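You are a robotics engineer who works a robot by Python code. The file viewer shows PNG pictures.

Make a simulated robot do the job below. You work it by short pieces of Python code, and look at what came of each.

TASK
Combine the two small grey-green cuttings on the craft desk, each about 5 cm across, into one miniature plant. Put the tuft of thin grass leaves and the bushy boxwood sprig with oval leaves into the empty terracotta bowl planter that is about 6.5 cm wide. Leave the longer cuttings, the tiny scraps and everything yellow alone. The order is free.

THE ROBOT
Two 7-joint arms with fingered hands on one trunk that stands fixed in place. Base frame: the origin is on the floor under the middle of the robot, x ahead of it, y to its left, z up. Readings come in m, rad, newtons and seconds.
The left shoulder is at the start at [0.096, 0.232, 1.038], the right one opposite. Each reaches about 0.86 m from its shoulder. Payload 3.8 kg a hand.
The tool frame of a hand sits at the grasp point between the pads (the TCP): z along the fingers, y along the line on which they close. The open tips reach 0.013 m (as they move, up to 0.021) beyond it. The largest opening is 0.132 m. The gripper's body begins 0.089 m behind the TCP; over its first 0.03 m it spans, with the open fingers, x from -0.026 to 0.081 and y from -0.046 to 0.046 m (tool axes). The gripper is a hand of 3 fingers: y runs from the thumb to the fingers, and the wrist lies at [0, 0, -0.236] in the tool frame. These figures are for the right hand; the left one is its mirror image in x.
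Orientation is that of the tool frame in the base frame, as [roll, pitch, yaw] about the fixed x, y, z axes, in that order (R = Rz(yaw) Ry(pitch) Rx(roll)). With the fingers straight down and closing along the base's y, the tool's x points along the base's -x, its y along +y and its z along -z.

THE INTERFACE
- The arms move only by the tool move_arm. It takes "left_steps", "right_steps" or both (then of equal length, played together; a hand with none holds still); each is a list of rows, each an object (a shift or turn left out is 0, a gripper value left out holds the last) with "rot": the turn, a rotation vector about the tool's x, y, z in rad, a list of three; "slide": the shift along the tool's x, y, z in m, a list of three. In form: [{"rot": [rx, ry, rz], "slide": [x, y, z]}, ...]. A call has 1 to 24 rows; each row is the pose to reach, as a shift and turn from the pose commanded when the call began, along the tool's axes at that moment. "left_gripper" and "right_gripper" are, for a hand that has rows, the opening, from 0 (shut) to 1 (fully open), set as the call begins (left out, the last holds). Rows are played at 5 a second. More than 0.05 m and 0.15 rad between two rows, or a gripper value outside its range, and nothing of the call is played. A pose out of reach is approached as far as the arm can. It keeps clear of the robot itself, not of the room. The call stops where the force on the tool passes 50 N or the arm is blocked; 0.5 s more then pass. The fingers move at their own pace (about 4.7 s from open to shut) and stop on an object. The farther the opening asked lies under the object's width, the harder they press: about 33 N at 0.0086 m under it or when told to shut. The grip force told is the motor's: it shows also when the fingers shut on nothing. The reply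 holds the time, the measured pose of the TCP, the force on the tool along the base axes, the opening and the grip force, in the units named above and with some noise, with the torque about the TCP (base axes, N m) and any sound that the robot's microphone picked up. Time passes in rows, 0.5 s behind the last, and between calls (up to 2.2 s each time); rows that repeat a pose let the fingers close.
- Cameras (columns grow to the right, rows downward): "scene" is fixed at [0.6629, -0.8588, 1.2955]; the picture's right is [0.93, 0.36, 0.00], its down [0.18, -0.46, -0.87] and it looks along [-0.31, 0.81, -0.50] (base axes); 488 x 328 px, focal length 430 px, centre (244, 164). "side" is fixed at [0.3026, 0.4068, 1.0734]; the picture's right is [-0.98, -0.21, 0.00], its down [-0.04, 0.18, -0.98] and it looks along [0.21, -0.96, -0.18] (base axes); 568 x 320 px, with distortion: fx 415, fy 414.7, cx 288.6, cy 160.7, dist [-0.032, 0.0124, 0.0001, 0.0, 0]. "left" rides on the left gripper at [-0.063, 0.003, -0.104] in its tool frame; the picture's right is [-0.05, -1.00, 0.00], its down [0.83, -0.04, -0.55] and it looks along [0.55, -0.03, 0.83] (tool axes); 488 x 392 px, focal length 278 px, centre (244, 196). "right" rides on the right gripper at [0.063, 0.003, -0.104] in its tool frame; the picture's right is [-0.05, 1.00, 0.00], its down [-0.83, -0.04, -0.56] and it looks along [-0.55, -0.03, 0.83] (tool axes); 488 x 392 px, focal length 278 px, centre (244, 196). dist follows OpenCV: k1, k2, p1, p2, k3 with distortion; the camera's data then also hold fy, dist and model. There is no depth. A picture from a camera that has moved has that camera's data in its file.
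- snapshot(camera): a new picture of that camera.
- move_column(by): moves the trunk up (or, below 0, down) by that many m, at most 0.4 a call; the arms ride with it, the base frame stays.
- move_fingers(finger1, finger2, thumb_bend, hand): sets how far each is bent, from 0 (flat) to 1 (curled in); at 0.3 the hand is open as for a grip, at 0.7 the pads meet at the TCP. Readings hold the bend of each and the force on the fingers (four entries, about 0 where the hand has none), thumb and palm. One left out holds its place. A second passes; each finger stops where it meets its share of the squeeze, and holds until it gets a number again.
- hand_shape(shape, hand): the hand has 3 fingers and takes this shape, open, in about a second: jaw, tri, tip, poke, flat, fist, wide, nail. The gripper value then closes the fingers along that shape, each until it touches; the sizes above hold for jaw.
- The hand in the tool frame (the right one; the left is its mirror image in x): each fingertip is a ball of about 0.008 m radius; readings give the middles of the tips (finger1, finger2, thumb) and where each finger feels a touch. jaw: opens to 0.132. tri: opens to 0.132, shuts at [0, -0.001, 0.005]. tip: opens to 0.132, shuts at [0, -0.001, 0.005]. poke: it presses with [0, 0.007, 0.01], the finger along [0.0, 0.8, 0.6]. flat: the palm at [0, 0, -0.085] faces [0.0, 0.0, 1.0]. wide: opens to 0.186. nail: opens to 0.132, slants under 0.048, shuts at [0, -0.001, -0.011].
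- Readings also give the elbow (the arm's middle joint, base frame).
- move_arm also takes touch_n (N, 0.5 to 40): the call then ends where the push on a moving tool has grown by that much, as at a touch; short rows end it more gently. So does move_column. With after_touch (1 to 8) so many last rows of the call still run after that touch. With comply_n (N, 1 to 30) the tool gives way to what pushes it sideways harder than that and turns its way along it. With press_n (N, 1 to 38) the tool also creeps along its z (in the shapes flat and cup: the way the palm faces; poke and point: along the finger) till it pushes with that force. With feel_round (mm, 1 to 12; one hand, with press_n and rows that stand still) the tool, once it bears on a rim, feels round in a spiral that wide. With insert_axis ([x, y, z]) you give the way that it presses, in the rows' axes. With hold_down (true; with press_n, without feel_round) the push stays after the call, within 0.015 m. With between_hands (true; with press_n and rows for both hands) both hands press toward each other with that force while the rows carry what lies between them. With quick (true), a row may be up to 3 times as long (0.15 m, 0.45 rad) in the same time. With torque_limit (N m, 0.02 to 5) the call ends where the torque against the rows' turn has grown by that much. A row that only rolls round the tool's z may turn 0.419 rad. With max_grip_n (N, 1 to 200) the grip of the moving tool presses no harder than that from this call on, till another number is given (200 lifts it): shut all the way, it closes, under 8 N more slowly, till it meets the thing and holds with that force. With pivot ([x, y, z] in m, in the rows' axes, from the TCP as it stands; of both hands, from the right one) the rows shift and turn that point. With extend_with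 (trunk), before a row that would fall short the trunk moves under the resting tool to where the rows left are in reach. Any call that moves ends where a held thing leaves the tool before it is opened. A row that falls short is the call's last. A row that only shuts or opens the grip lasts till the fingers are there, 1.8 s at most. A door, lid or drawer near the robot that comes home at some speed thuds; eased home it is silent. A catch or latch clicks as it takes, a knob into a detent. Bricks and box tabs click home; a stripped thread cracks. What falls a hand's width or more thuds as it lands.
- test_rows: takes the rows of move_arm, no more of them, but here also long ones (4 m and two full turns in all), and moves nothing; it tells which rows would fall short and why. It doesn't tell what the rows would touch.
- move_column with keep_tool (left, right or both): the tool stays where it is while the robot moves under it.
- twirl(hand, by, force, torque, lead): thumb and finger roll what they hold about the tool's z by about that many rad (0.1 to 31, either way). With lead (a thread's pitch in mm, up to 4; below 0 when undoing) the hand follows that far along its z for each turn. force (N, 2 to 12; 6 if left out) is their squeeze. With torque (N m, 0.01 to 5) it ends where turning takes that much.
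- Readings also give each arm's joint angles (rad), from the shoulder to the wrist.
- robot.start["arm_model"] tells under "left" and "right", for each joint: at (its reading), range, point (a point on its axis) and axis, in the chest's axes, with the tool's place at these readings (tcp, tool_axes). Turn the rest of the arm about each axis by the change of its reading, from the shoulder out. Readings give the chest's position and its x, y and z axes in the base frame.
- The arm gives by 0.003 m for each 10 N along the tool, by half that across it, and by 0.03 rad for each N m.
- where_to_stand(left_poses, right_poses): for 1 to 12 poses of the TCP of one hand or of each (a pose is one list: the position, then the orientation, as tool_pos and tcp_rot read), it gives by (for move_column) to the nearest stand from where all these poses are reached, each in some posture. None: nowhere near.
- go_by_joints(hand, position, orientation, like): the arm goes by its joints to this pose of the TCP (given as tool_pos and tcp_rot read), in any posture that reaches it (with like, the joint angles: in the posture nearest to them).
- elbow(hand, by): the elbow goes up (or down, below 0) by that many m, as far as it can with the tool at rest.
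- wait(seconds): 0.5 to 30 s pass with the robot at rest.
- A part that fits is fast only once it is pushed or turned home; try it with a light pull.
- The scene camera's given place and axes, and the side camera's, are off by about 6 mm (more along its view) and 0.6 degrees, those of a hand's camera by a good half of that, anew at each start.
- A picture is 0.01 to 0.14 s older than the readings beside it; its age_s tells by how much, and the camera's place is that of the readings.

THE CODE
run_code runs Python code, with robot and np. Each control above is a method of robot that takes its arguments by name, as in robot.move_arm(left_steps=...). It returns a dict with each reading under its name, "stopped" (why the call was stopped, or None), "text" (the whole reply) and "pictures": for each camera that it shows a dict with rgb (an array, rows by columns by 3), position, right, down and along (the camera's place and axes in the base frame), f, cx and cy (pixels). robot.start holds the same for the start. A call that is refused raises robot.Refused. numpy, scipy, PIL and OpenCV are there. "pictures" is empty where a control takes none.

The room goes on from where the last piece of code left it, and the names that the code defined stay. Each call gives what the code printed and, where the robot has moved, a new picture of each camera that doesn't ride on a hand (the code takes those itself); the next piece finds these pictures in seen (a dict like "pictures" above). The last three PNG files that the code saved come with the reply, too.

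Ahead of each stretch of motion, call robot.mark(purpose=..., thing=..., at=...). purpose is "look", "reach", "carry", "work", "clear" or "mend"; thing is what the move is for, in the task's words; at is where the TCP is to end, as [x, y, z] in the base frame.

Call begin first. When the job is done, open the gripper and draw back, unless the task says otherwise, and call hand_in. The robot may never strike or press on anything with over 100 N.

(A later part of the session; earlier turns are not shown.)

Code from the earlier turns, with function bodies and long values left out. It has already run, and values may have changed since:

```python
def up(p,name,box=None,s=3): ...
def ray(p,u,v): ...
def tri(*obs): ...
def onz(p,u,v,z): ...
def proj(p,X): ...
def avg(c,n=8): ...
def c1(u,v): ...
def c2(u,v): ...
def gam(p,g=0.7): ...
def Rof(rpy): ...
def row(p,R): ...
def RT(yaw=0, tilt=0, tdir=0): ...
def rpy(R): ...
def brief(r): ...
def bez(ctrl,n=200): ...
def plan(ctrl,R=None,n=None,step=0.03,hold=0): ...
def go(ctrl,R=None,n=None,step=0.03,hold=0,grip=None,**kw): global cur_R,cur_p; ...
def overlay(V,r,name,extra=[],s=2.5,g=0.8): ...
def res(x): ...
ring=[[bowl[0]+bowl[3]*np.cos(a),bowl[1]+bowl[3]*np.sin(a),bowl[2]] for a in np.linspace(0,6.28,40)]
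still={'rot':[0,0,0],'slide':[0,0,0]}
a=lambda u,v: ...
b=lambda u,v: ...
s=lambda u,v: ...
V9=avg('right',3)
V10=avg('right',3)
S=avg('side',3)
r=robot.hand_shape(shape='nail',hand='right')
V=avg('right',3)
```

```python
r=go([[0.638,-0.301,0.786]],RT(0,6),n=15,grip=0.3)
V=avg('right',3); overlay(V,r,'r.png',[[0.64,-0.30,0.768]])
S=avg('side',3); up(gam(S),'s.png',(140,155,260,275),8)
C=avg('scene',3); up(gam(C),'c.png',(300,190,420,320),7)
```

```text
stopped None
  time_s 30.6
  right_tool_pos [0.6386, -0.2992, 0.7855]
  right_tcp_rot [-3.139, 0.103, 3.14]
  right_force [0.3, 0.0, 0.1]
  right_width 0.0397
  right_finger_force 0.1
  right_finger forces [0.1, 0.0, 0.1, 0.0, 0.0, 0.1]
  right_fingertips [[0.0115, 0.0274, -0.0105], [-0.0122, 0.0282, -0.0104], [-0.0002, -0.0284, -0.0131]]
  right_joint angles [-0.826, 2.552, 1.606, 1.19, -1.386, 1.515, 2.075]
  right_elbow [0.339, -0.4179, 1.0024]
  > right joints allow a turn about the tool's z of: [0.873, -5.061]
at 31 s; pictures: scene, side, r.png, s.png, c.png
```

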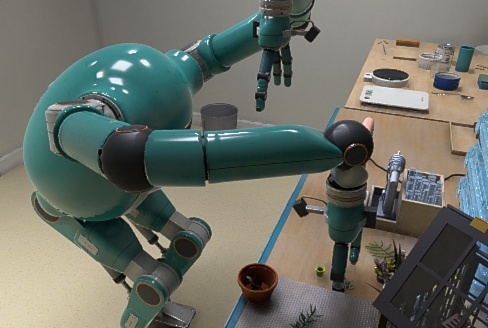

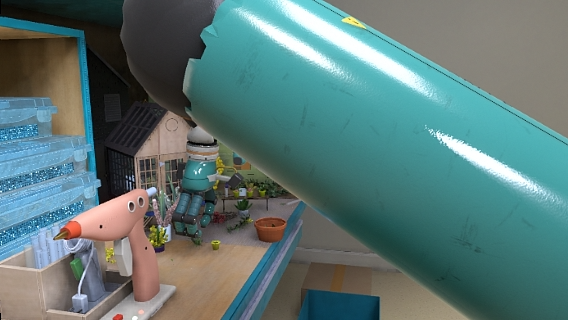

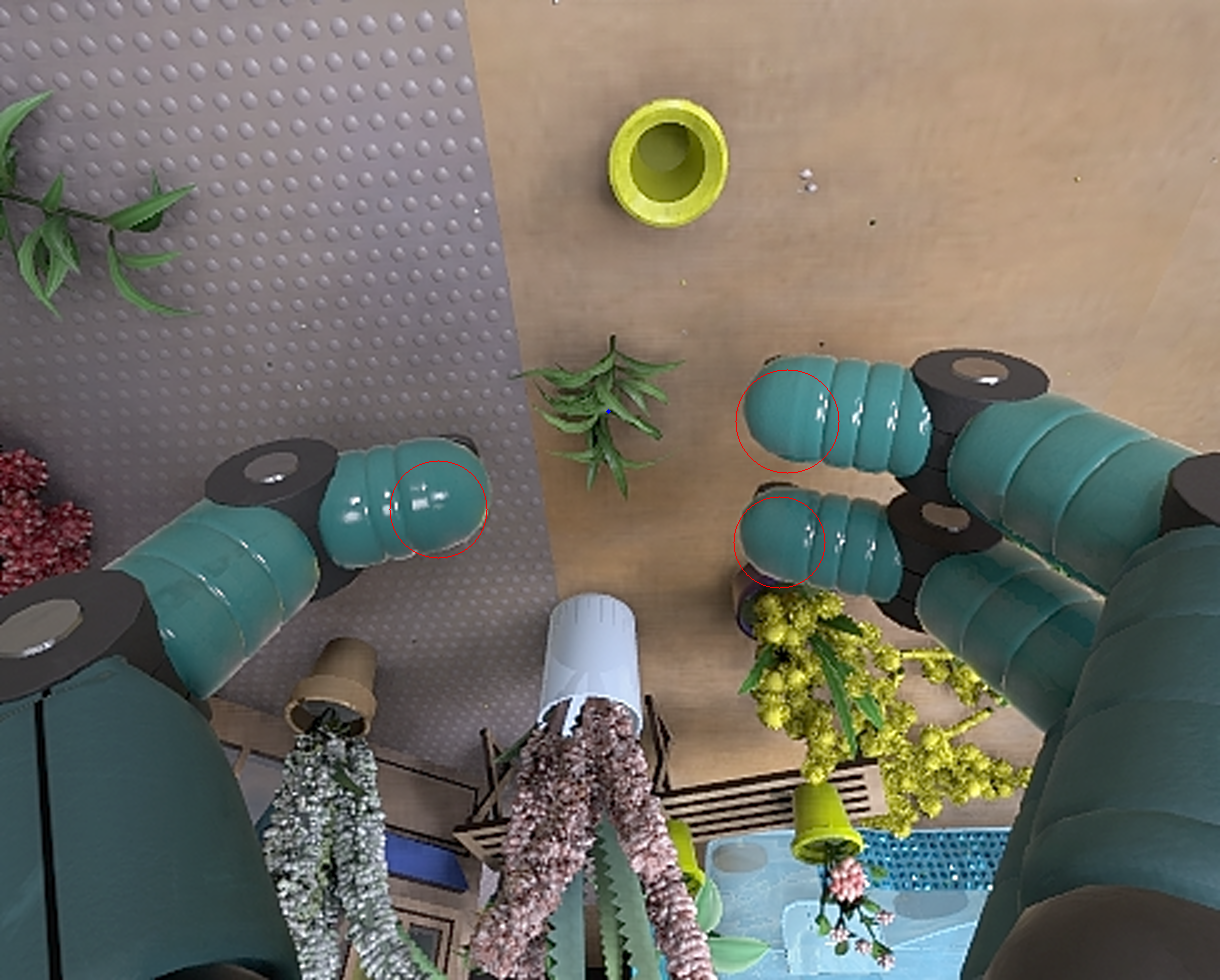

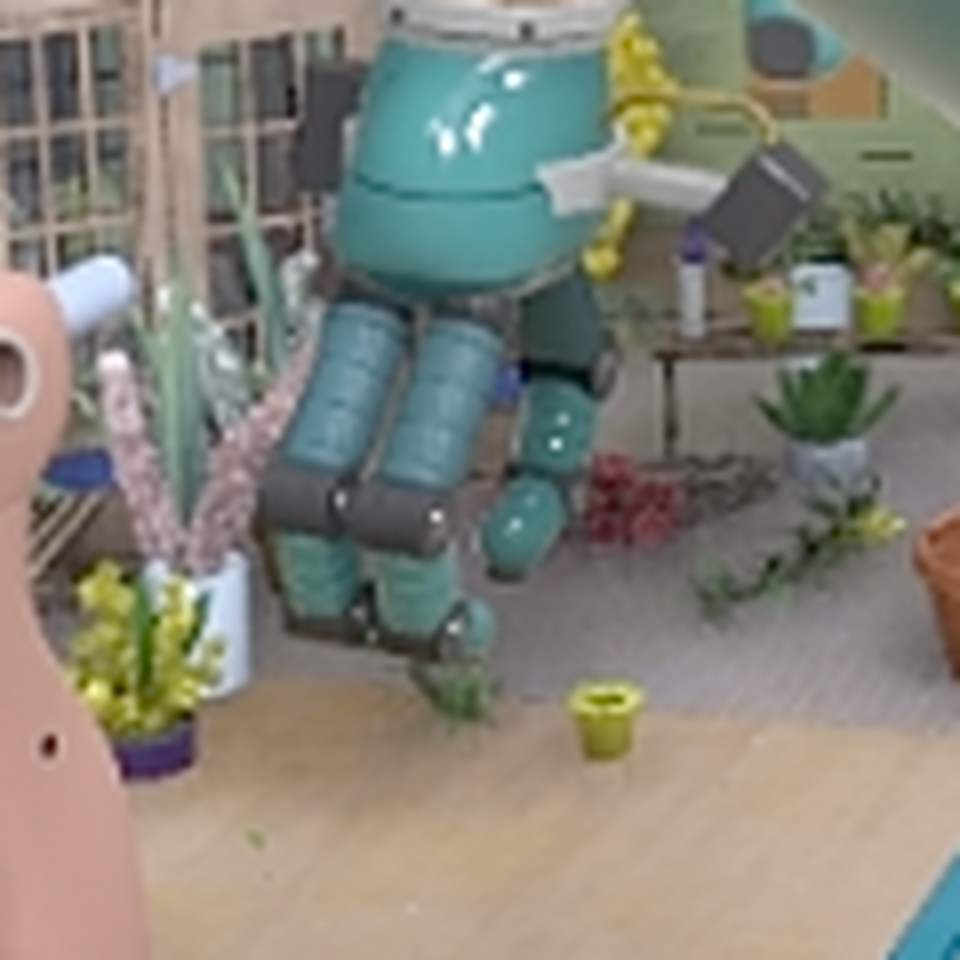

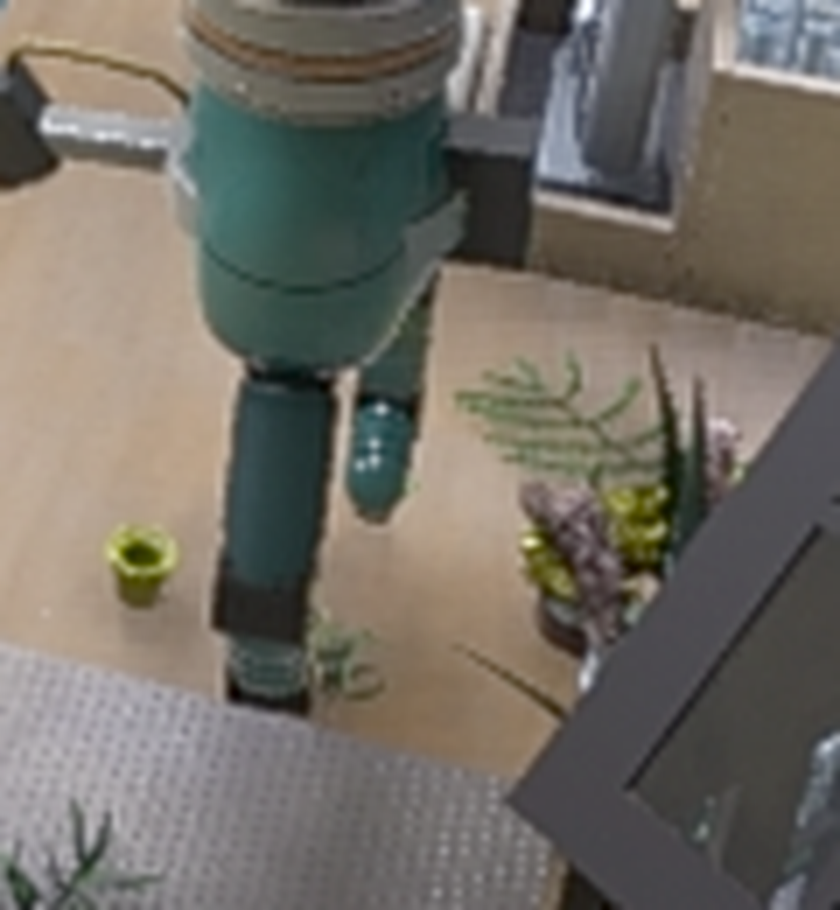

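```python
robot.mark(purpose="mend",thing="tuft of thin grass leaves",at=[0.641,-0.302,0.759])
r=go([[0.6405,-0.302,0.764]],RT(0,6,20),n=5)
if r and not r['stopped']:
    r=robot.move_arm(right_steps=[still]*5,press_n=3); brief(r)
V=avg('right',3); overlay(V,r,'r.png',[[0.64,-0.30,0.768]])
S=avg('side',3); up(gam(S),'s.png',(140,155,260,275),8)
```

```text
stopped None
  time_s 32.0
  right_tool_pos [0.6415, -0.3013, 0.764]
  right_tcp_rot [3.111, 0.096, 3.138]
  right_force [-0.2, 0.0, -0.1]
  right_width 0.0397
  right_finger_force 0.0
  right_finger forces [0.1, 0.1, 0.1, 0.0, 0.1, 0.0]
  right_fingertips [[0.0115, 0.0274, -0.0105], [-0.0122, 0.0282, -0.0104], [-0.0002, -0.0284, -0.0131]]
  right_joint angles [-0.838, 2.553, 1.545, 1.171, -1.328, 1.443, 2.046]
  right_elbow [0.3405, -0.4219, 1.0012]
  > right joints allow a turn about the tool's z of: [0.873, -5.061]
stopped None
  time_s 33.3
  right_tool_pos [0.6412, -0.3015, 0.7589]
  right_tcp_rot [3.111, 0.096, 3.138]
  right_force [0.1, 0.1, 2.4]
  right_width 0.0395
  right_finger_force 0.0
  right_finger forces [0.4, 0.0, 0.1, 0.0, 1.4, 0.0]
  right_fingertips [[0.0115, 0.0274, -0.0105], [-0.0122, 0.0282, -0.0104], [-0.0002, -0.0284, -0.0131]]
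  right_joint angles [-0.846, 2.555, 1.538, 1.176, -1.328, 1.428, 2.047]
  right_elbow [0.3403, -0.4177, 0.9955]
  > right_touch: [[0.0157, 0.023, -0.0037], -, [0.0041, -0.0248, -0.0023]]
  > right joints allow a turn about the tool's z of: [0.873, -5.061]
at 33 s; pictures: scene, side, r.png, s.png
```

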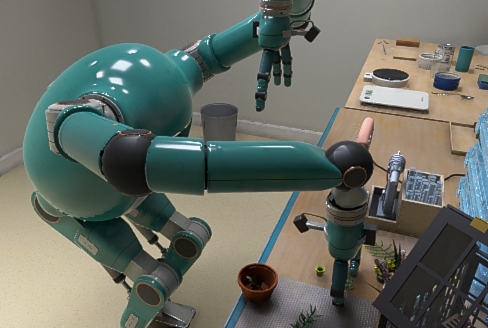

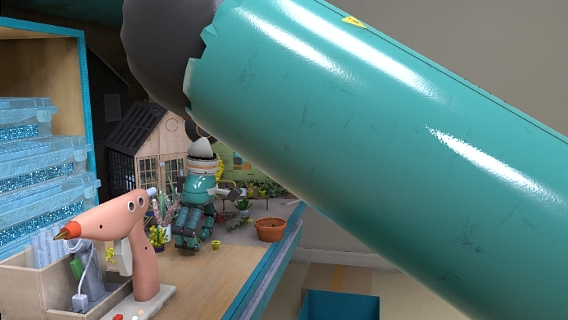

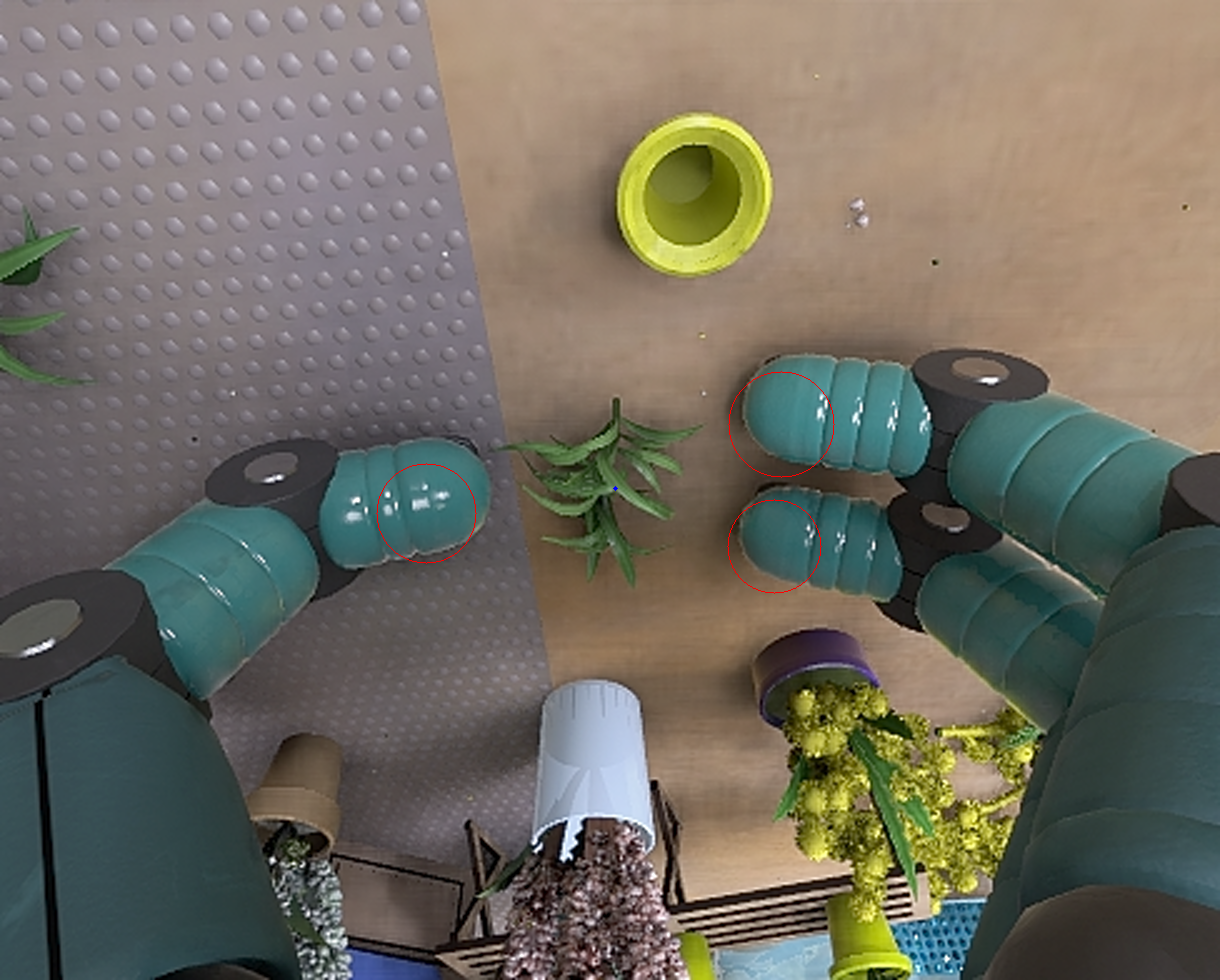

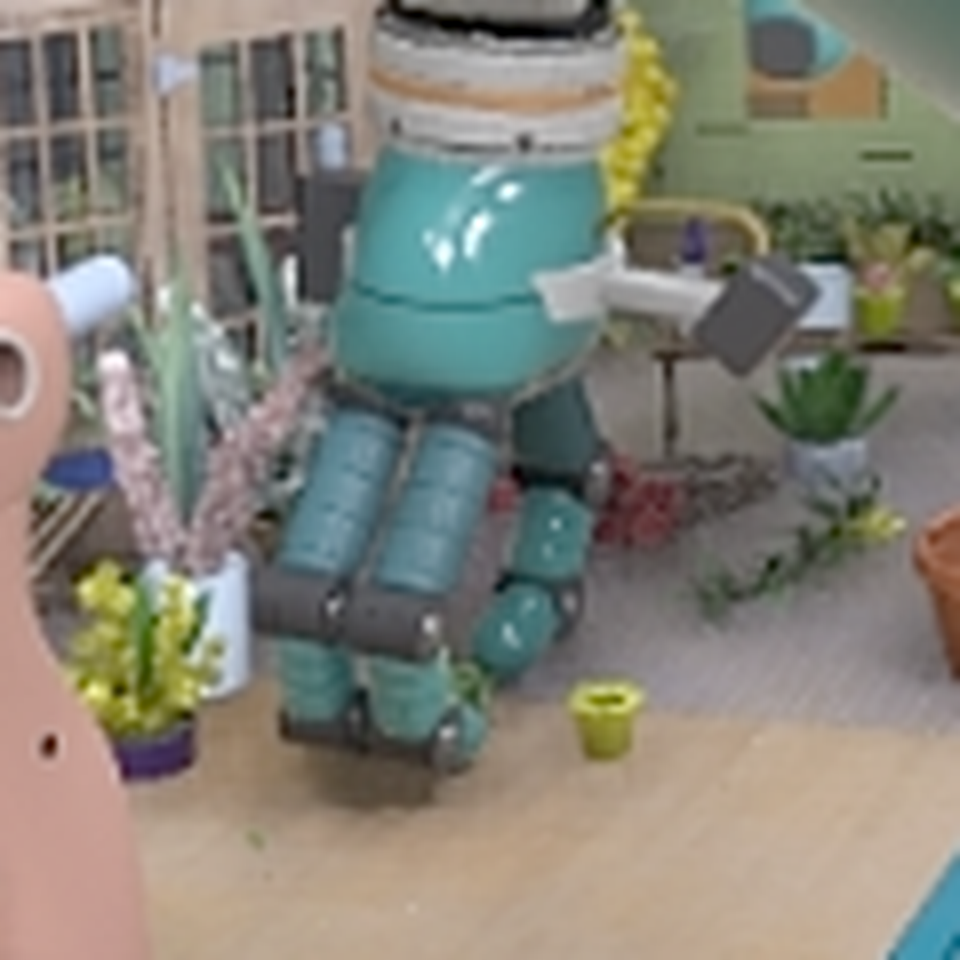

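```python
r=robot.move_arm(right_steps=[still]*4,right_gripper=0.0,max_grip_n=5,press_n=3); brief(r)
V=avg('right',3); overlay(V,r,'r.png')
```

```text
stopped None
  time_s 36.1
  right_tool_pos [0.6408, -0.3005, 0.7573]
  right_tcp_rot [3.109, 0.097, 3.138]
  right_force [-0.3, -0.5, 2.9]
  right_width 0.0093
  right_finger_force 5.0
  right_finger forces [0.2, 4.8, 0.0, 0.0, 5.4, 0.0]
  right_fingertips [[0.012, 0.0057, -0.0123], [-0.012, 0.0148, -0.0111], [-0.0004, -0.0159, -0.0125]]
  right_joint angles [-0.846, 2.553, 1.536, 1.18, -1.328, 1.424, 2.047]
  right_elbow [0.3419, -0.4176, 0.9987]
  > right_touch: [-, [-0.0099, 0.01, -0.0084], [-0.0018, -0.0116, -0.0112]]
  > right joints allow a turn about the tool's z of: [0.873, -5.061]
at 36 s; pictures: scene, side, r.png
```

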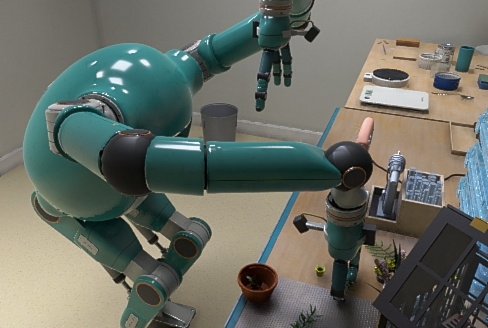

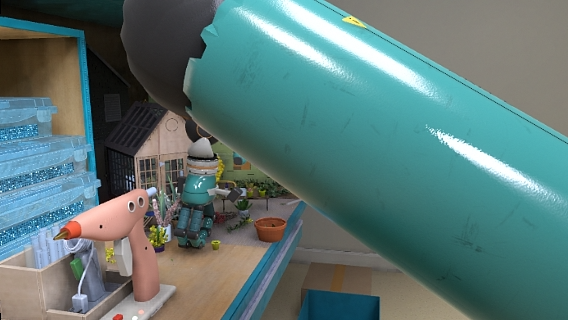

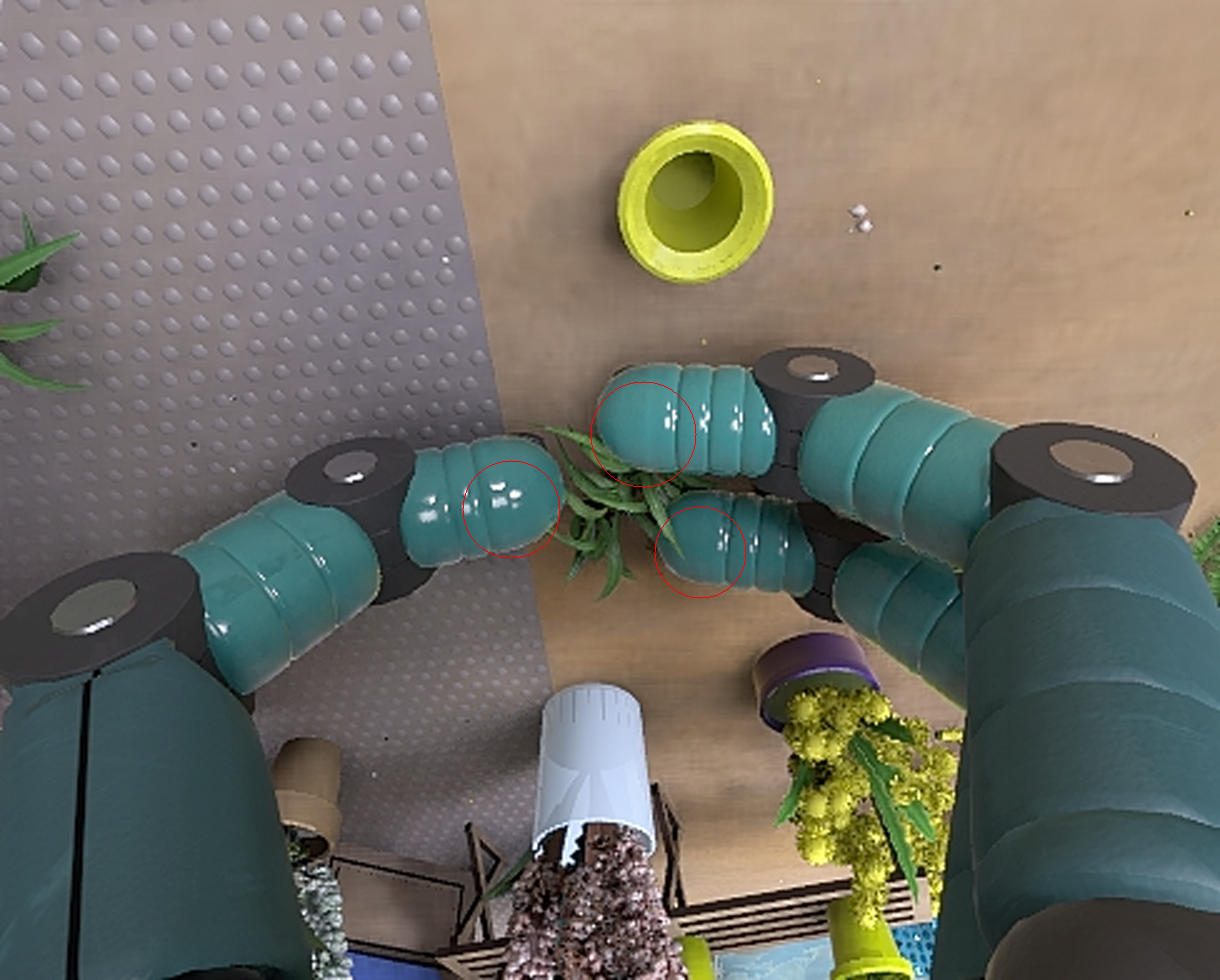

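```python
cur_p=np.array(r['right_tool_pos'])
robot.mark(purpose="carry",thing="tuft of thin grass leaves",at=[0.637,-0.302,0.789])
r=go([[0.637,-0.302,0.789]],n=5)
V=avg('right',3); overlay(V,r,'r.png')
S=avg('side',3); up(gam(S),'s.png',(140,155,260,275),8)
```

```text
stopped None
  time_s 37.6
  right_tool_pos [0.6372, -0.3016, 0.7879]
  right_tcp_rot [3.109, 0.096, 3.138]
  right_force [-0.5, -0.1, -0.1]
  right_width 0.007
  right_finger_force 5.2
  right_finger forces [0.9, 4.9, 0.0, 0.0, 4.9, 0.1]
  right_fingertips [[0.012, 0.0049, -0.0111], [-0.0127, 0.0133, -0.0099], [-0.0004, -0.0159, -0.0125]]
  right_joint angles [-0.784, 2.546, 1.531, 1.168, -1.307, 1.484, 2.04]
  right_elbow [0.3357, -0.4158, 1.0061]
  > right_touch: [[0.006, 0.0012, -0.0099], [-0.0111, 0.0097, -0.0081], [-0.001, -0.0115, -0.0107]]
  > right joints allow a turn about the tool's z of: [0.873, -5.061]
at 38 s; pictures: scene, side, r.png, s.png
```

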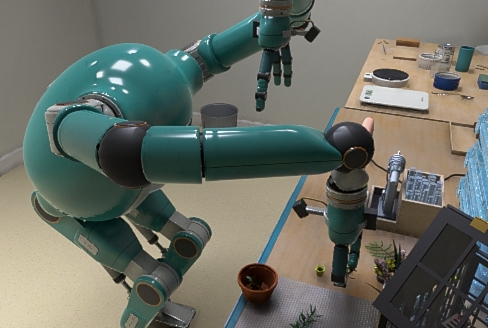

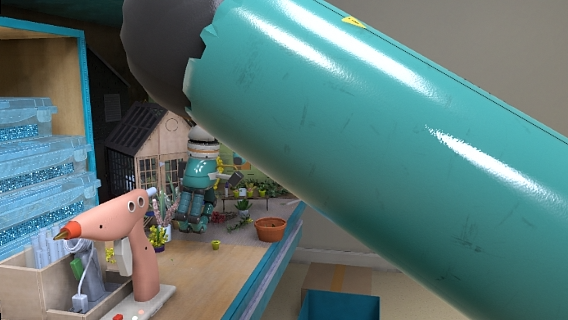

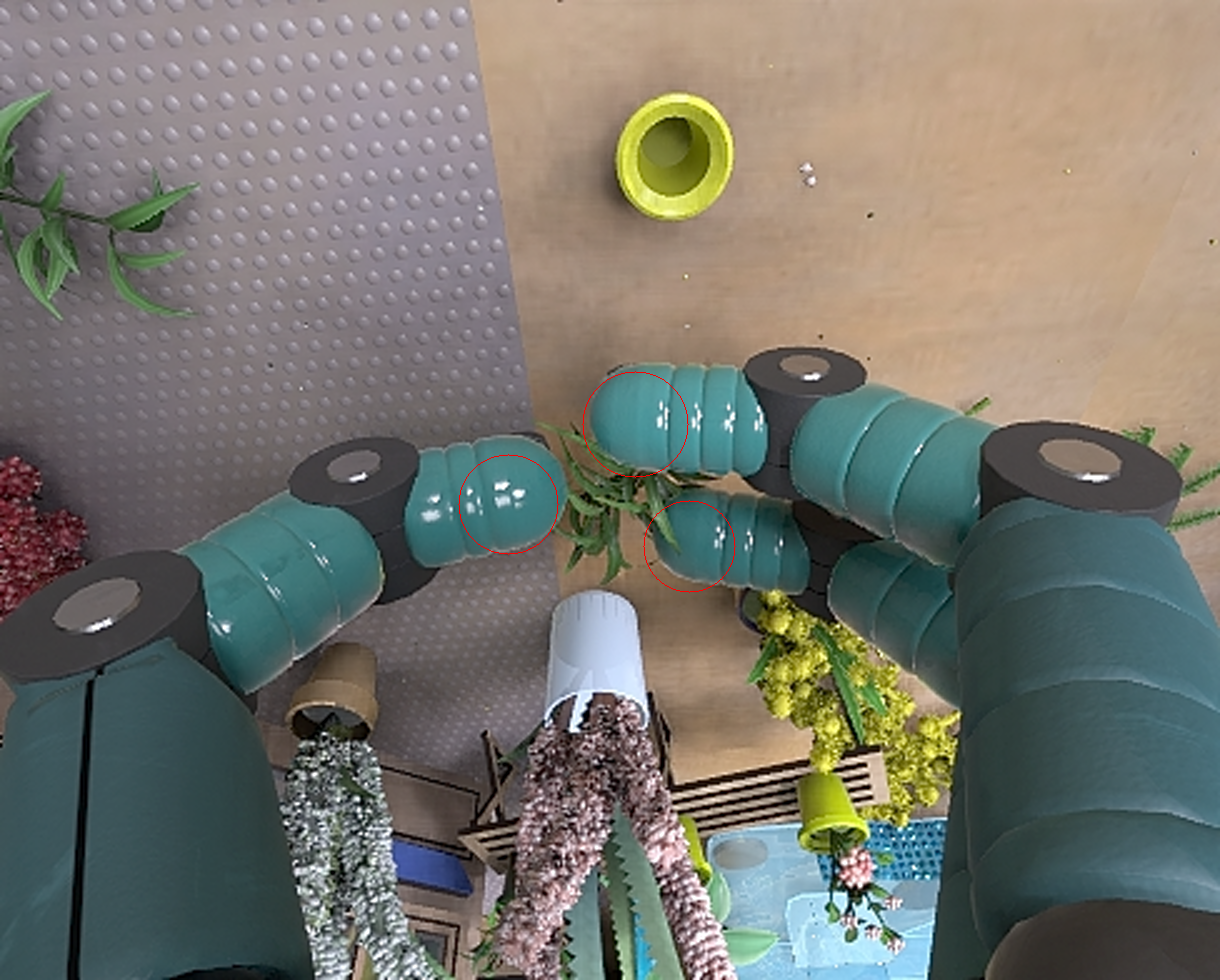

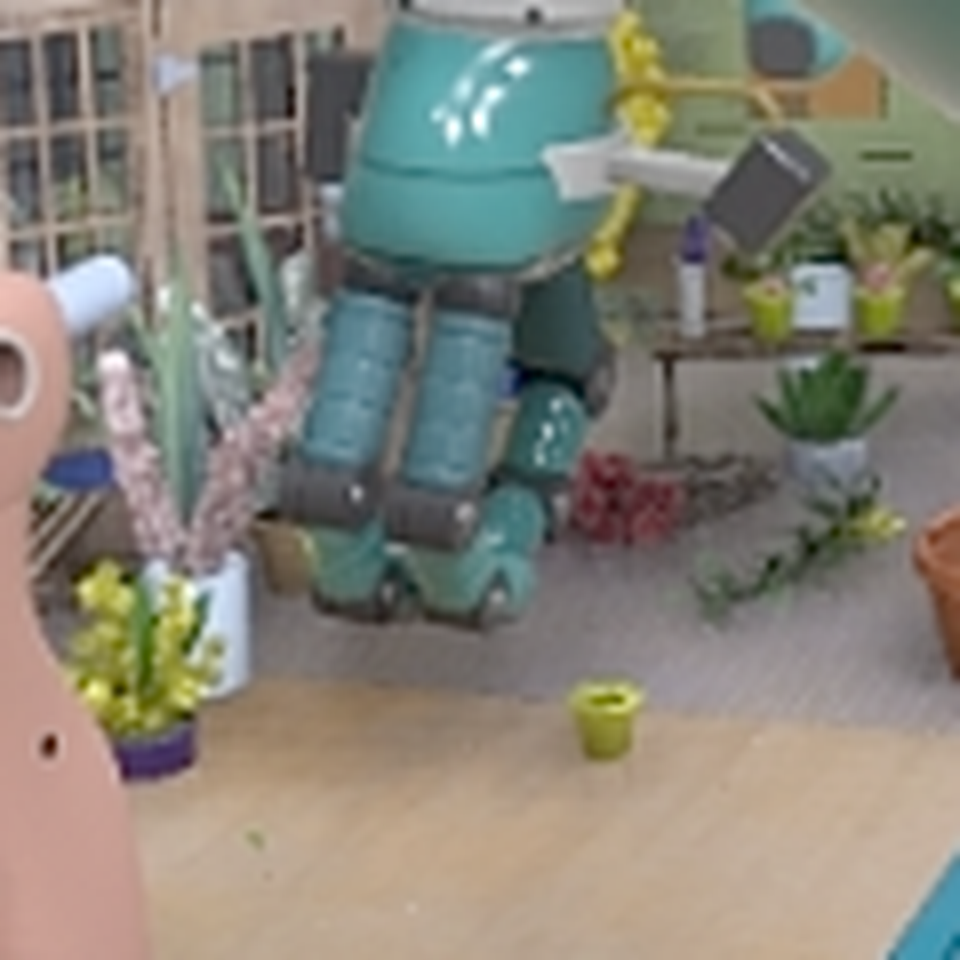

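```python
robot.mark(purpose="carry",thing="tuft of thin grass leaves",at=[0.503,-0.3675,0.80])
r=go([[0.625,-0.305,0.825],[0.53,-0.355,0.83],[0.503,-0.3675,0.83],[0.503,-0.3675,0.80]],n=15)
V=avg('right',3); overlay(V,r,'r.png',ring)
S=avg('side',3); up(gam(S),'s.png',(220,175,310,265),10)
C=avg('scene',3); up(gam(C),'c.png',(220,200,370,320),7)
```

```text
stopped None
  time_s 40.9
  right_tool_pos [0.5029, -0.3676, 0.7982]
  right_tcp_rot [3.111, 0.096, 3.138]
  right_force [-0.4, 0.0, 0.5]
  right_width 0.005
  right_finger_force 4.7
  right_finger forces [1.4, 4.6, 0.1, 0.0, 6.3, 0.0]
  right_fingertips [[0.0122, 0.0035, -0.0111], [-0.0125, 0.0119, -0.0109], [-0.0001, -0.0154, -0.0123]]
  right_joint angles [-0.705, 2.061, 1.506, 1.775, -1.316, 1.501, 2.173]
  right_elbow [0.2179, -0.5172, 1.0177]
  > right_touch: [[0.0071, -0.0005, -0.0063], [-0.0099, 0.0091, -0.0056], [-0.0007, -0.0117, -0.006]]
  > right joints allow a turn about the tool's z of: [0.698, -5.061]
at 41 s; pictures: scene, side, r.png, s.png, c.png
```

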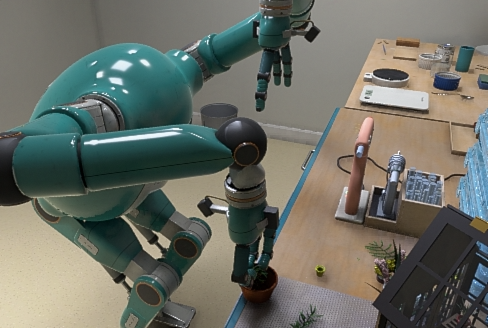

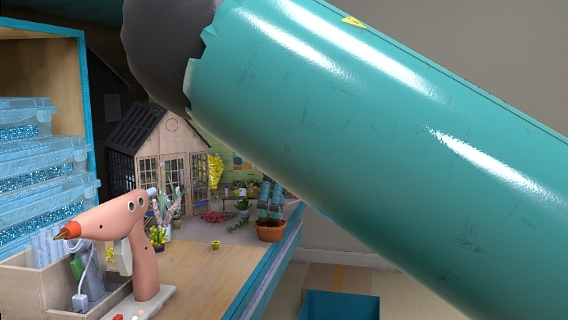

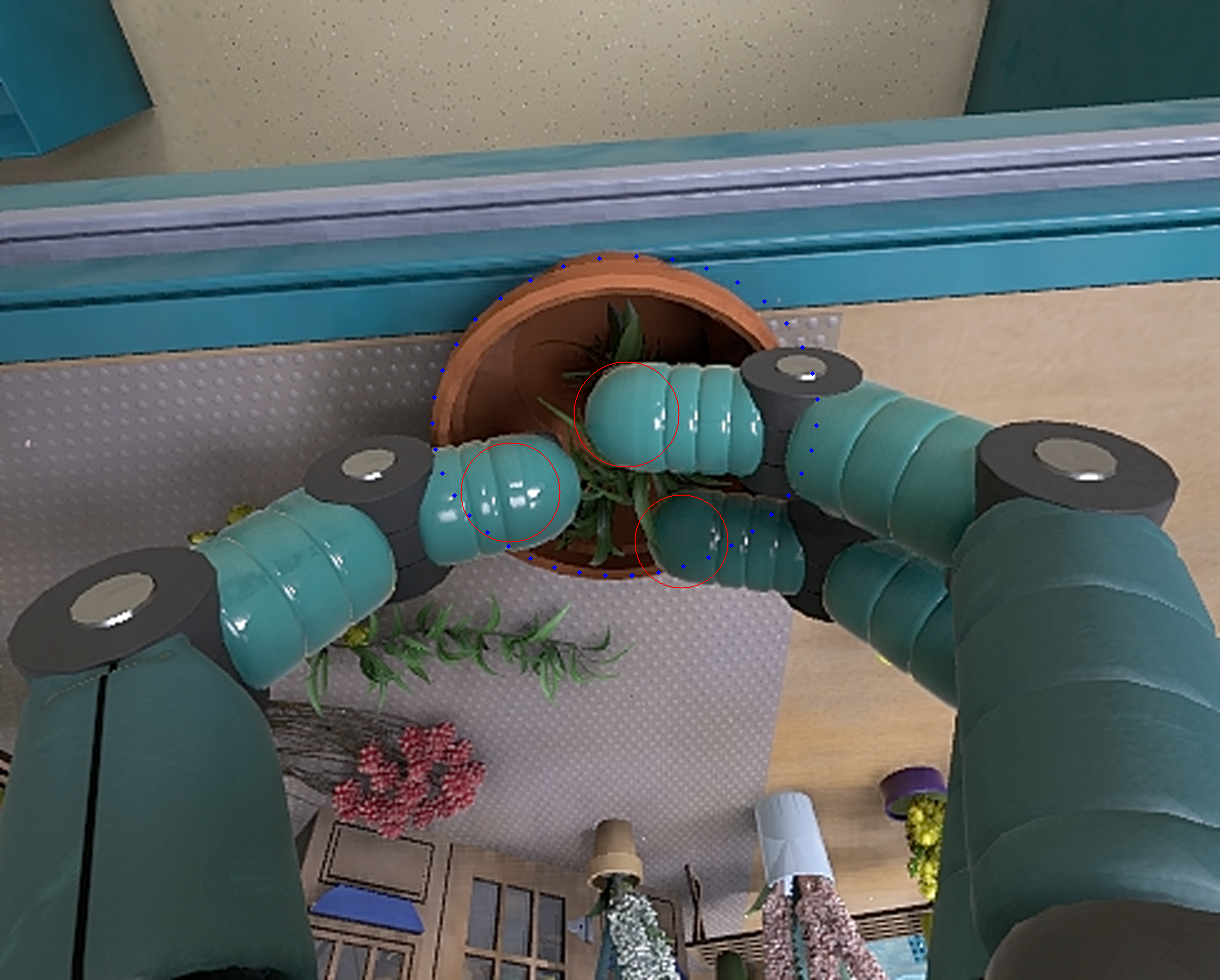

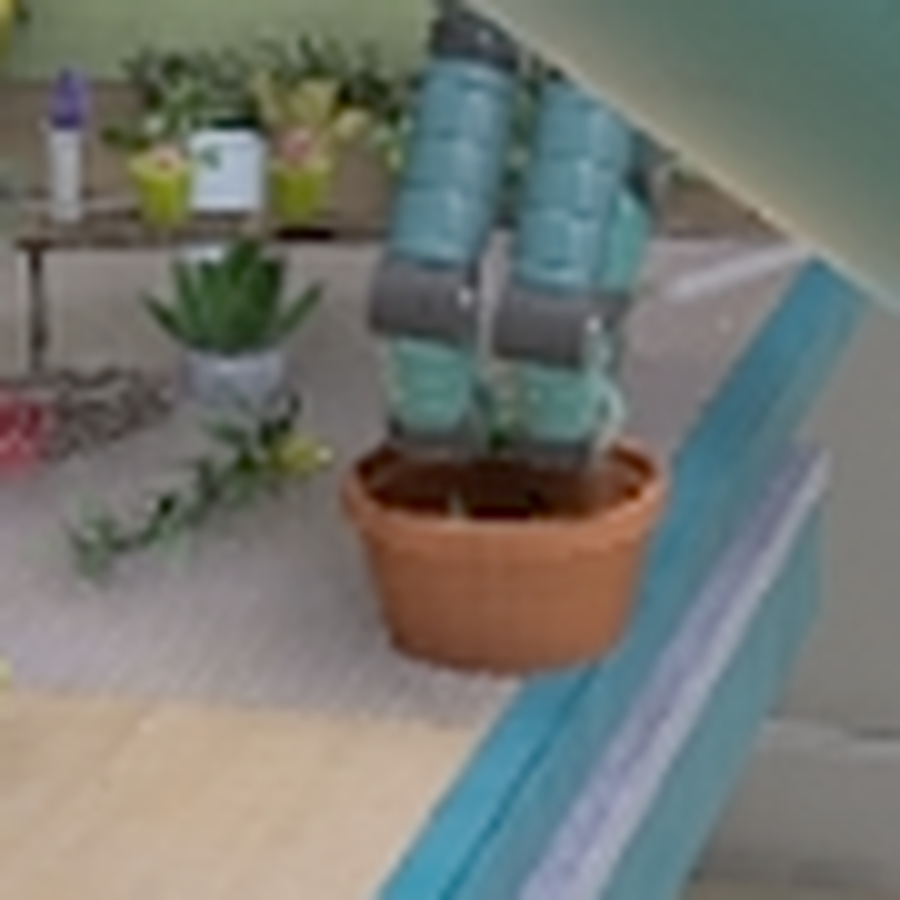

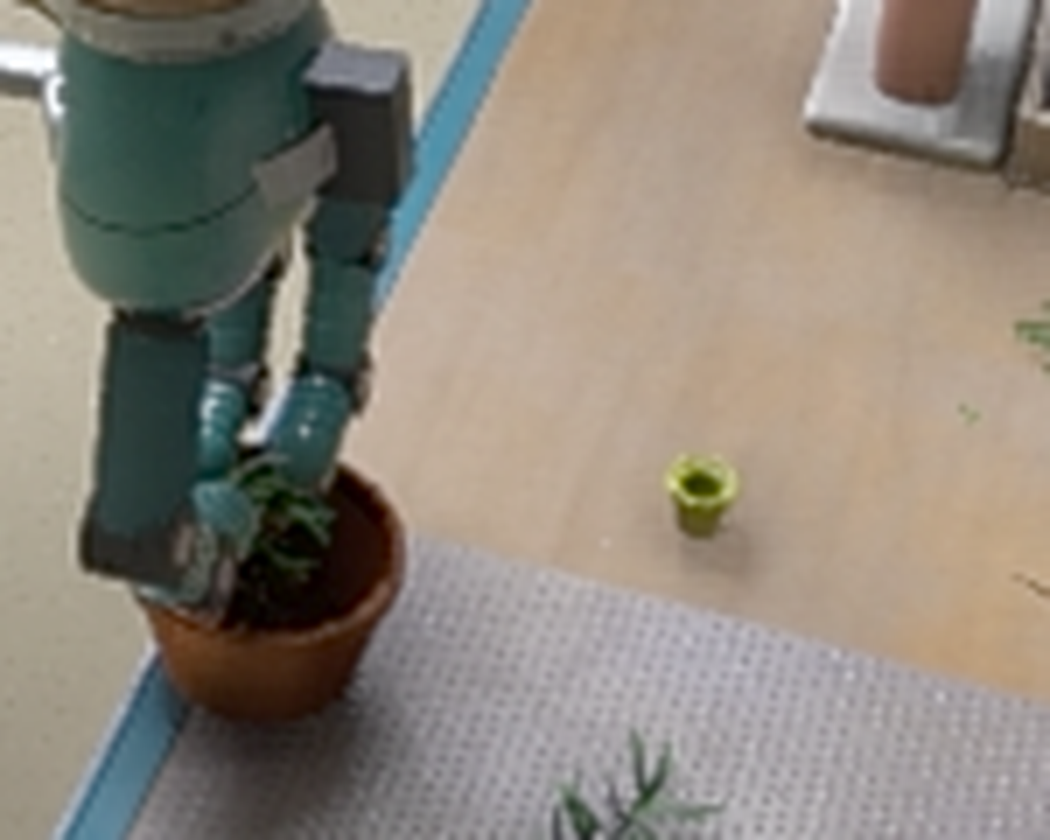

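```python
robot.mark(purpose="clear",thing="tuft of thin grass leaves",at=[0.503,-0.3675,0.80])
r=robot.move_arm(right_steps=[still],right_gripper=0.3); brief(r)
V=avg('right',3); overlay(V,r,'r.png',ring)
S=avg('side',3); up(gam(S),'s.png',(220,175,310,265),10)
C=avg('scene',3); up(gam(C),'c.png',(220,200,370,320),7)
```

```text
stopped None
  time_s 42.4
  right_tool_pos [0.5029, -0.3676, 0.7984]
  right_tcp_rot [3.109, 0.096, 3.138]
  right_force [-0.3, 0.3, -0.7]
  right_width 0.0385
  right_finger_force 0.1
  right_finger forces [0.1, 0.0, 0.0, 0.0, 0.0, 0.0]
  right_fingertips [[0.0121, 0.0276, -0.0107], [-0.0117, 0.0281, -0.0106], [0.0005, -0.0294, -0.0125]]
  right_joint angles [-0.705, 2.061, 1.506, 1.775, -1.314, 1.501, 2.173]
  right_elbow [0.2179, -0.5172, 1.0177]
  > right joints allow a turn about the tool's z of: [0.698, -5.061]
at 42 s; pictures: scene, side, r.png, s.png, c.png
```

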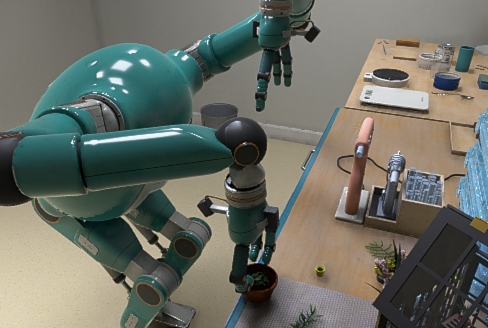

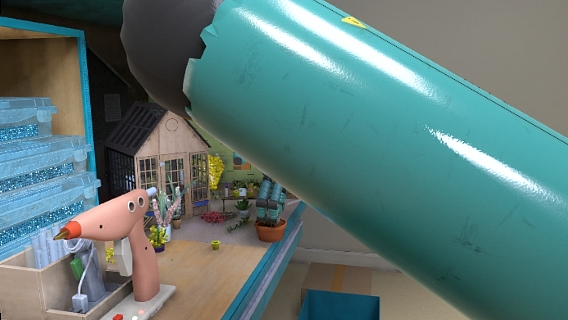

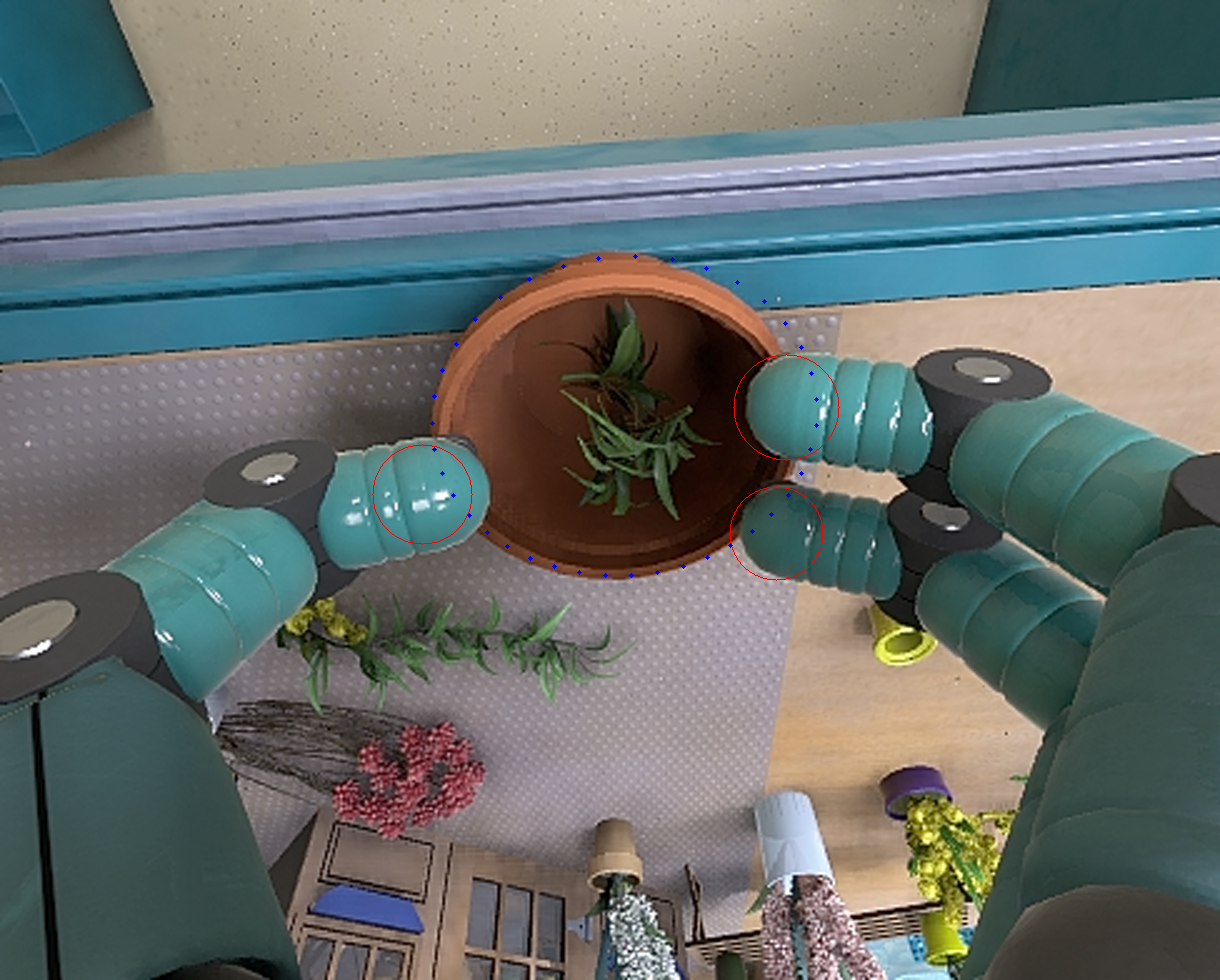

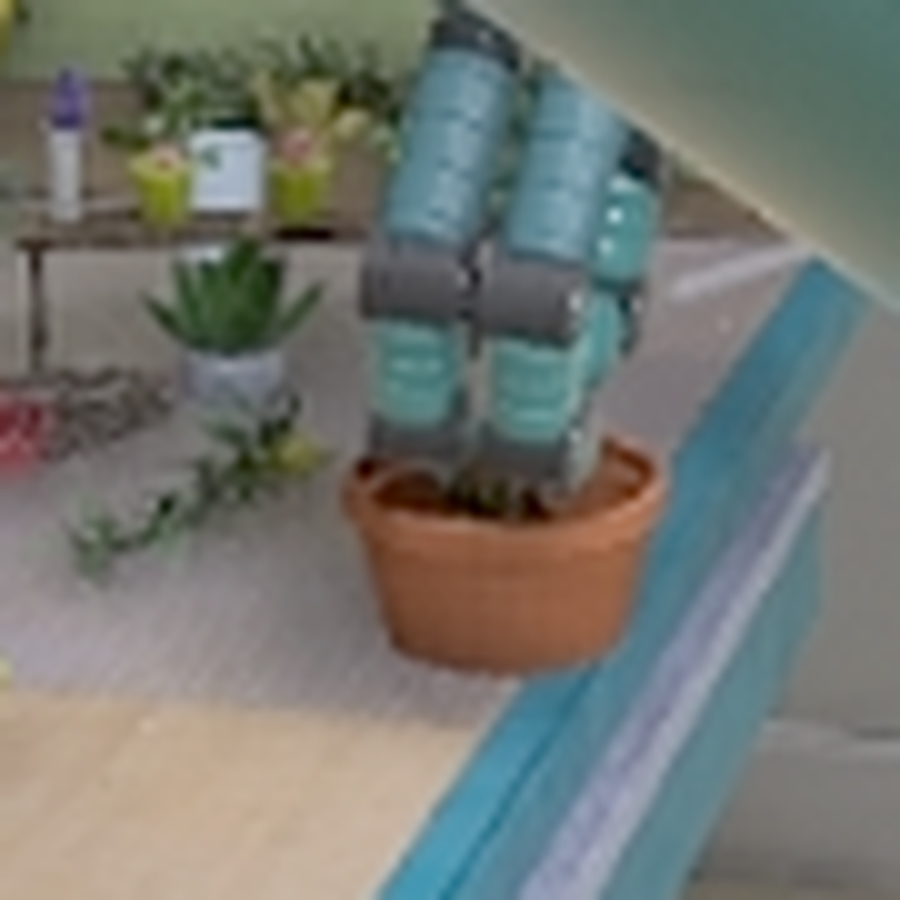

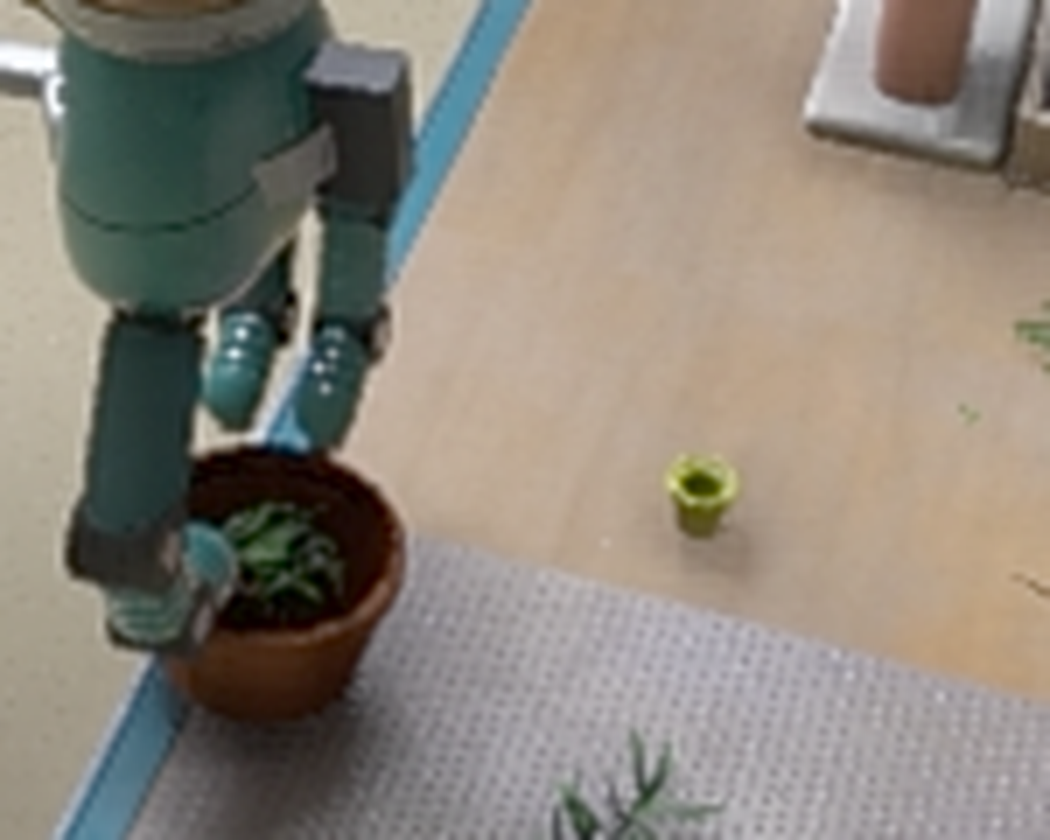

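```python
W1=V
robot.mark(purpose="clear",thing="tuft of thin grass leaves",at=[0.495,-0.3675,0.84])
r=go([[0.503,-0.3675,0.825],[0.495,-0.3675,0.84]],RT(0,6),n=4)
W2=avg('right',4)
up(gam(W2,0.7),'r.png',(170,70,320,220),7)
S=avg('side',6); up(gam(S),'s.png',(245,205,295,250),20)
C=avg('scene',6); up(gam(C,0.6),'c.png',(230,255,286,308),18)
```

```text
stopped None
  time_s 43.6
  right_tool_pos [0.4953, -0.369, 0.841]
  right_tcp_rot [-3.141, 0.102, -3.14]
  right_force [0.3, -0.1, 0.1]
  right_width 0.0391
  right_finger_force 0.1
  right_finger forces [0.1, 0.0, 0.1, 0.1, 0.0, 0.0]
  right_fingertips [[0.0121, 0.0276, -0.0107], [-0.0117, 0.0281, -0.0106], [0.0005, -0.0294, -0.0125]]
  right_joint angles [-0.614, 2.059, 1.538, 1.772, -1.304, 1.627, 2.19]
  right_elbow [0.2158, -0.5183, 1.0242]
  > right joints allow a turn about the tool's z of: [0.698, -5.061]
at 44 s; pictures: scene, side, r.png, s.png, c.png
```

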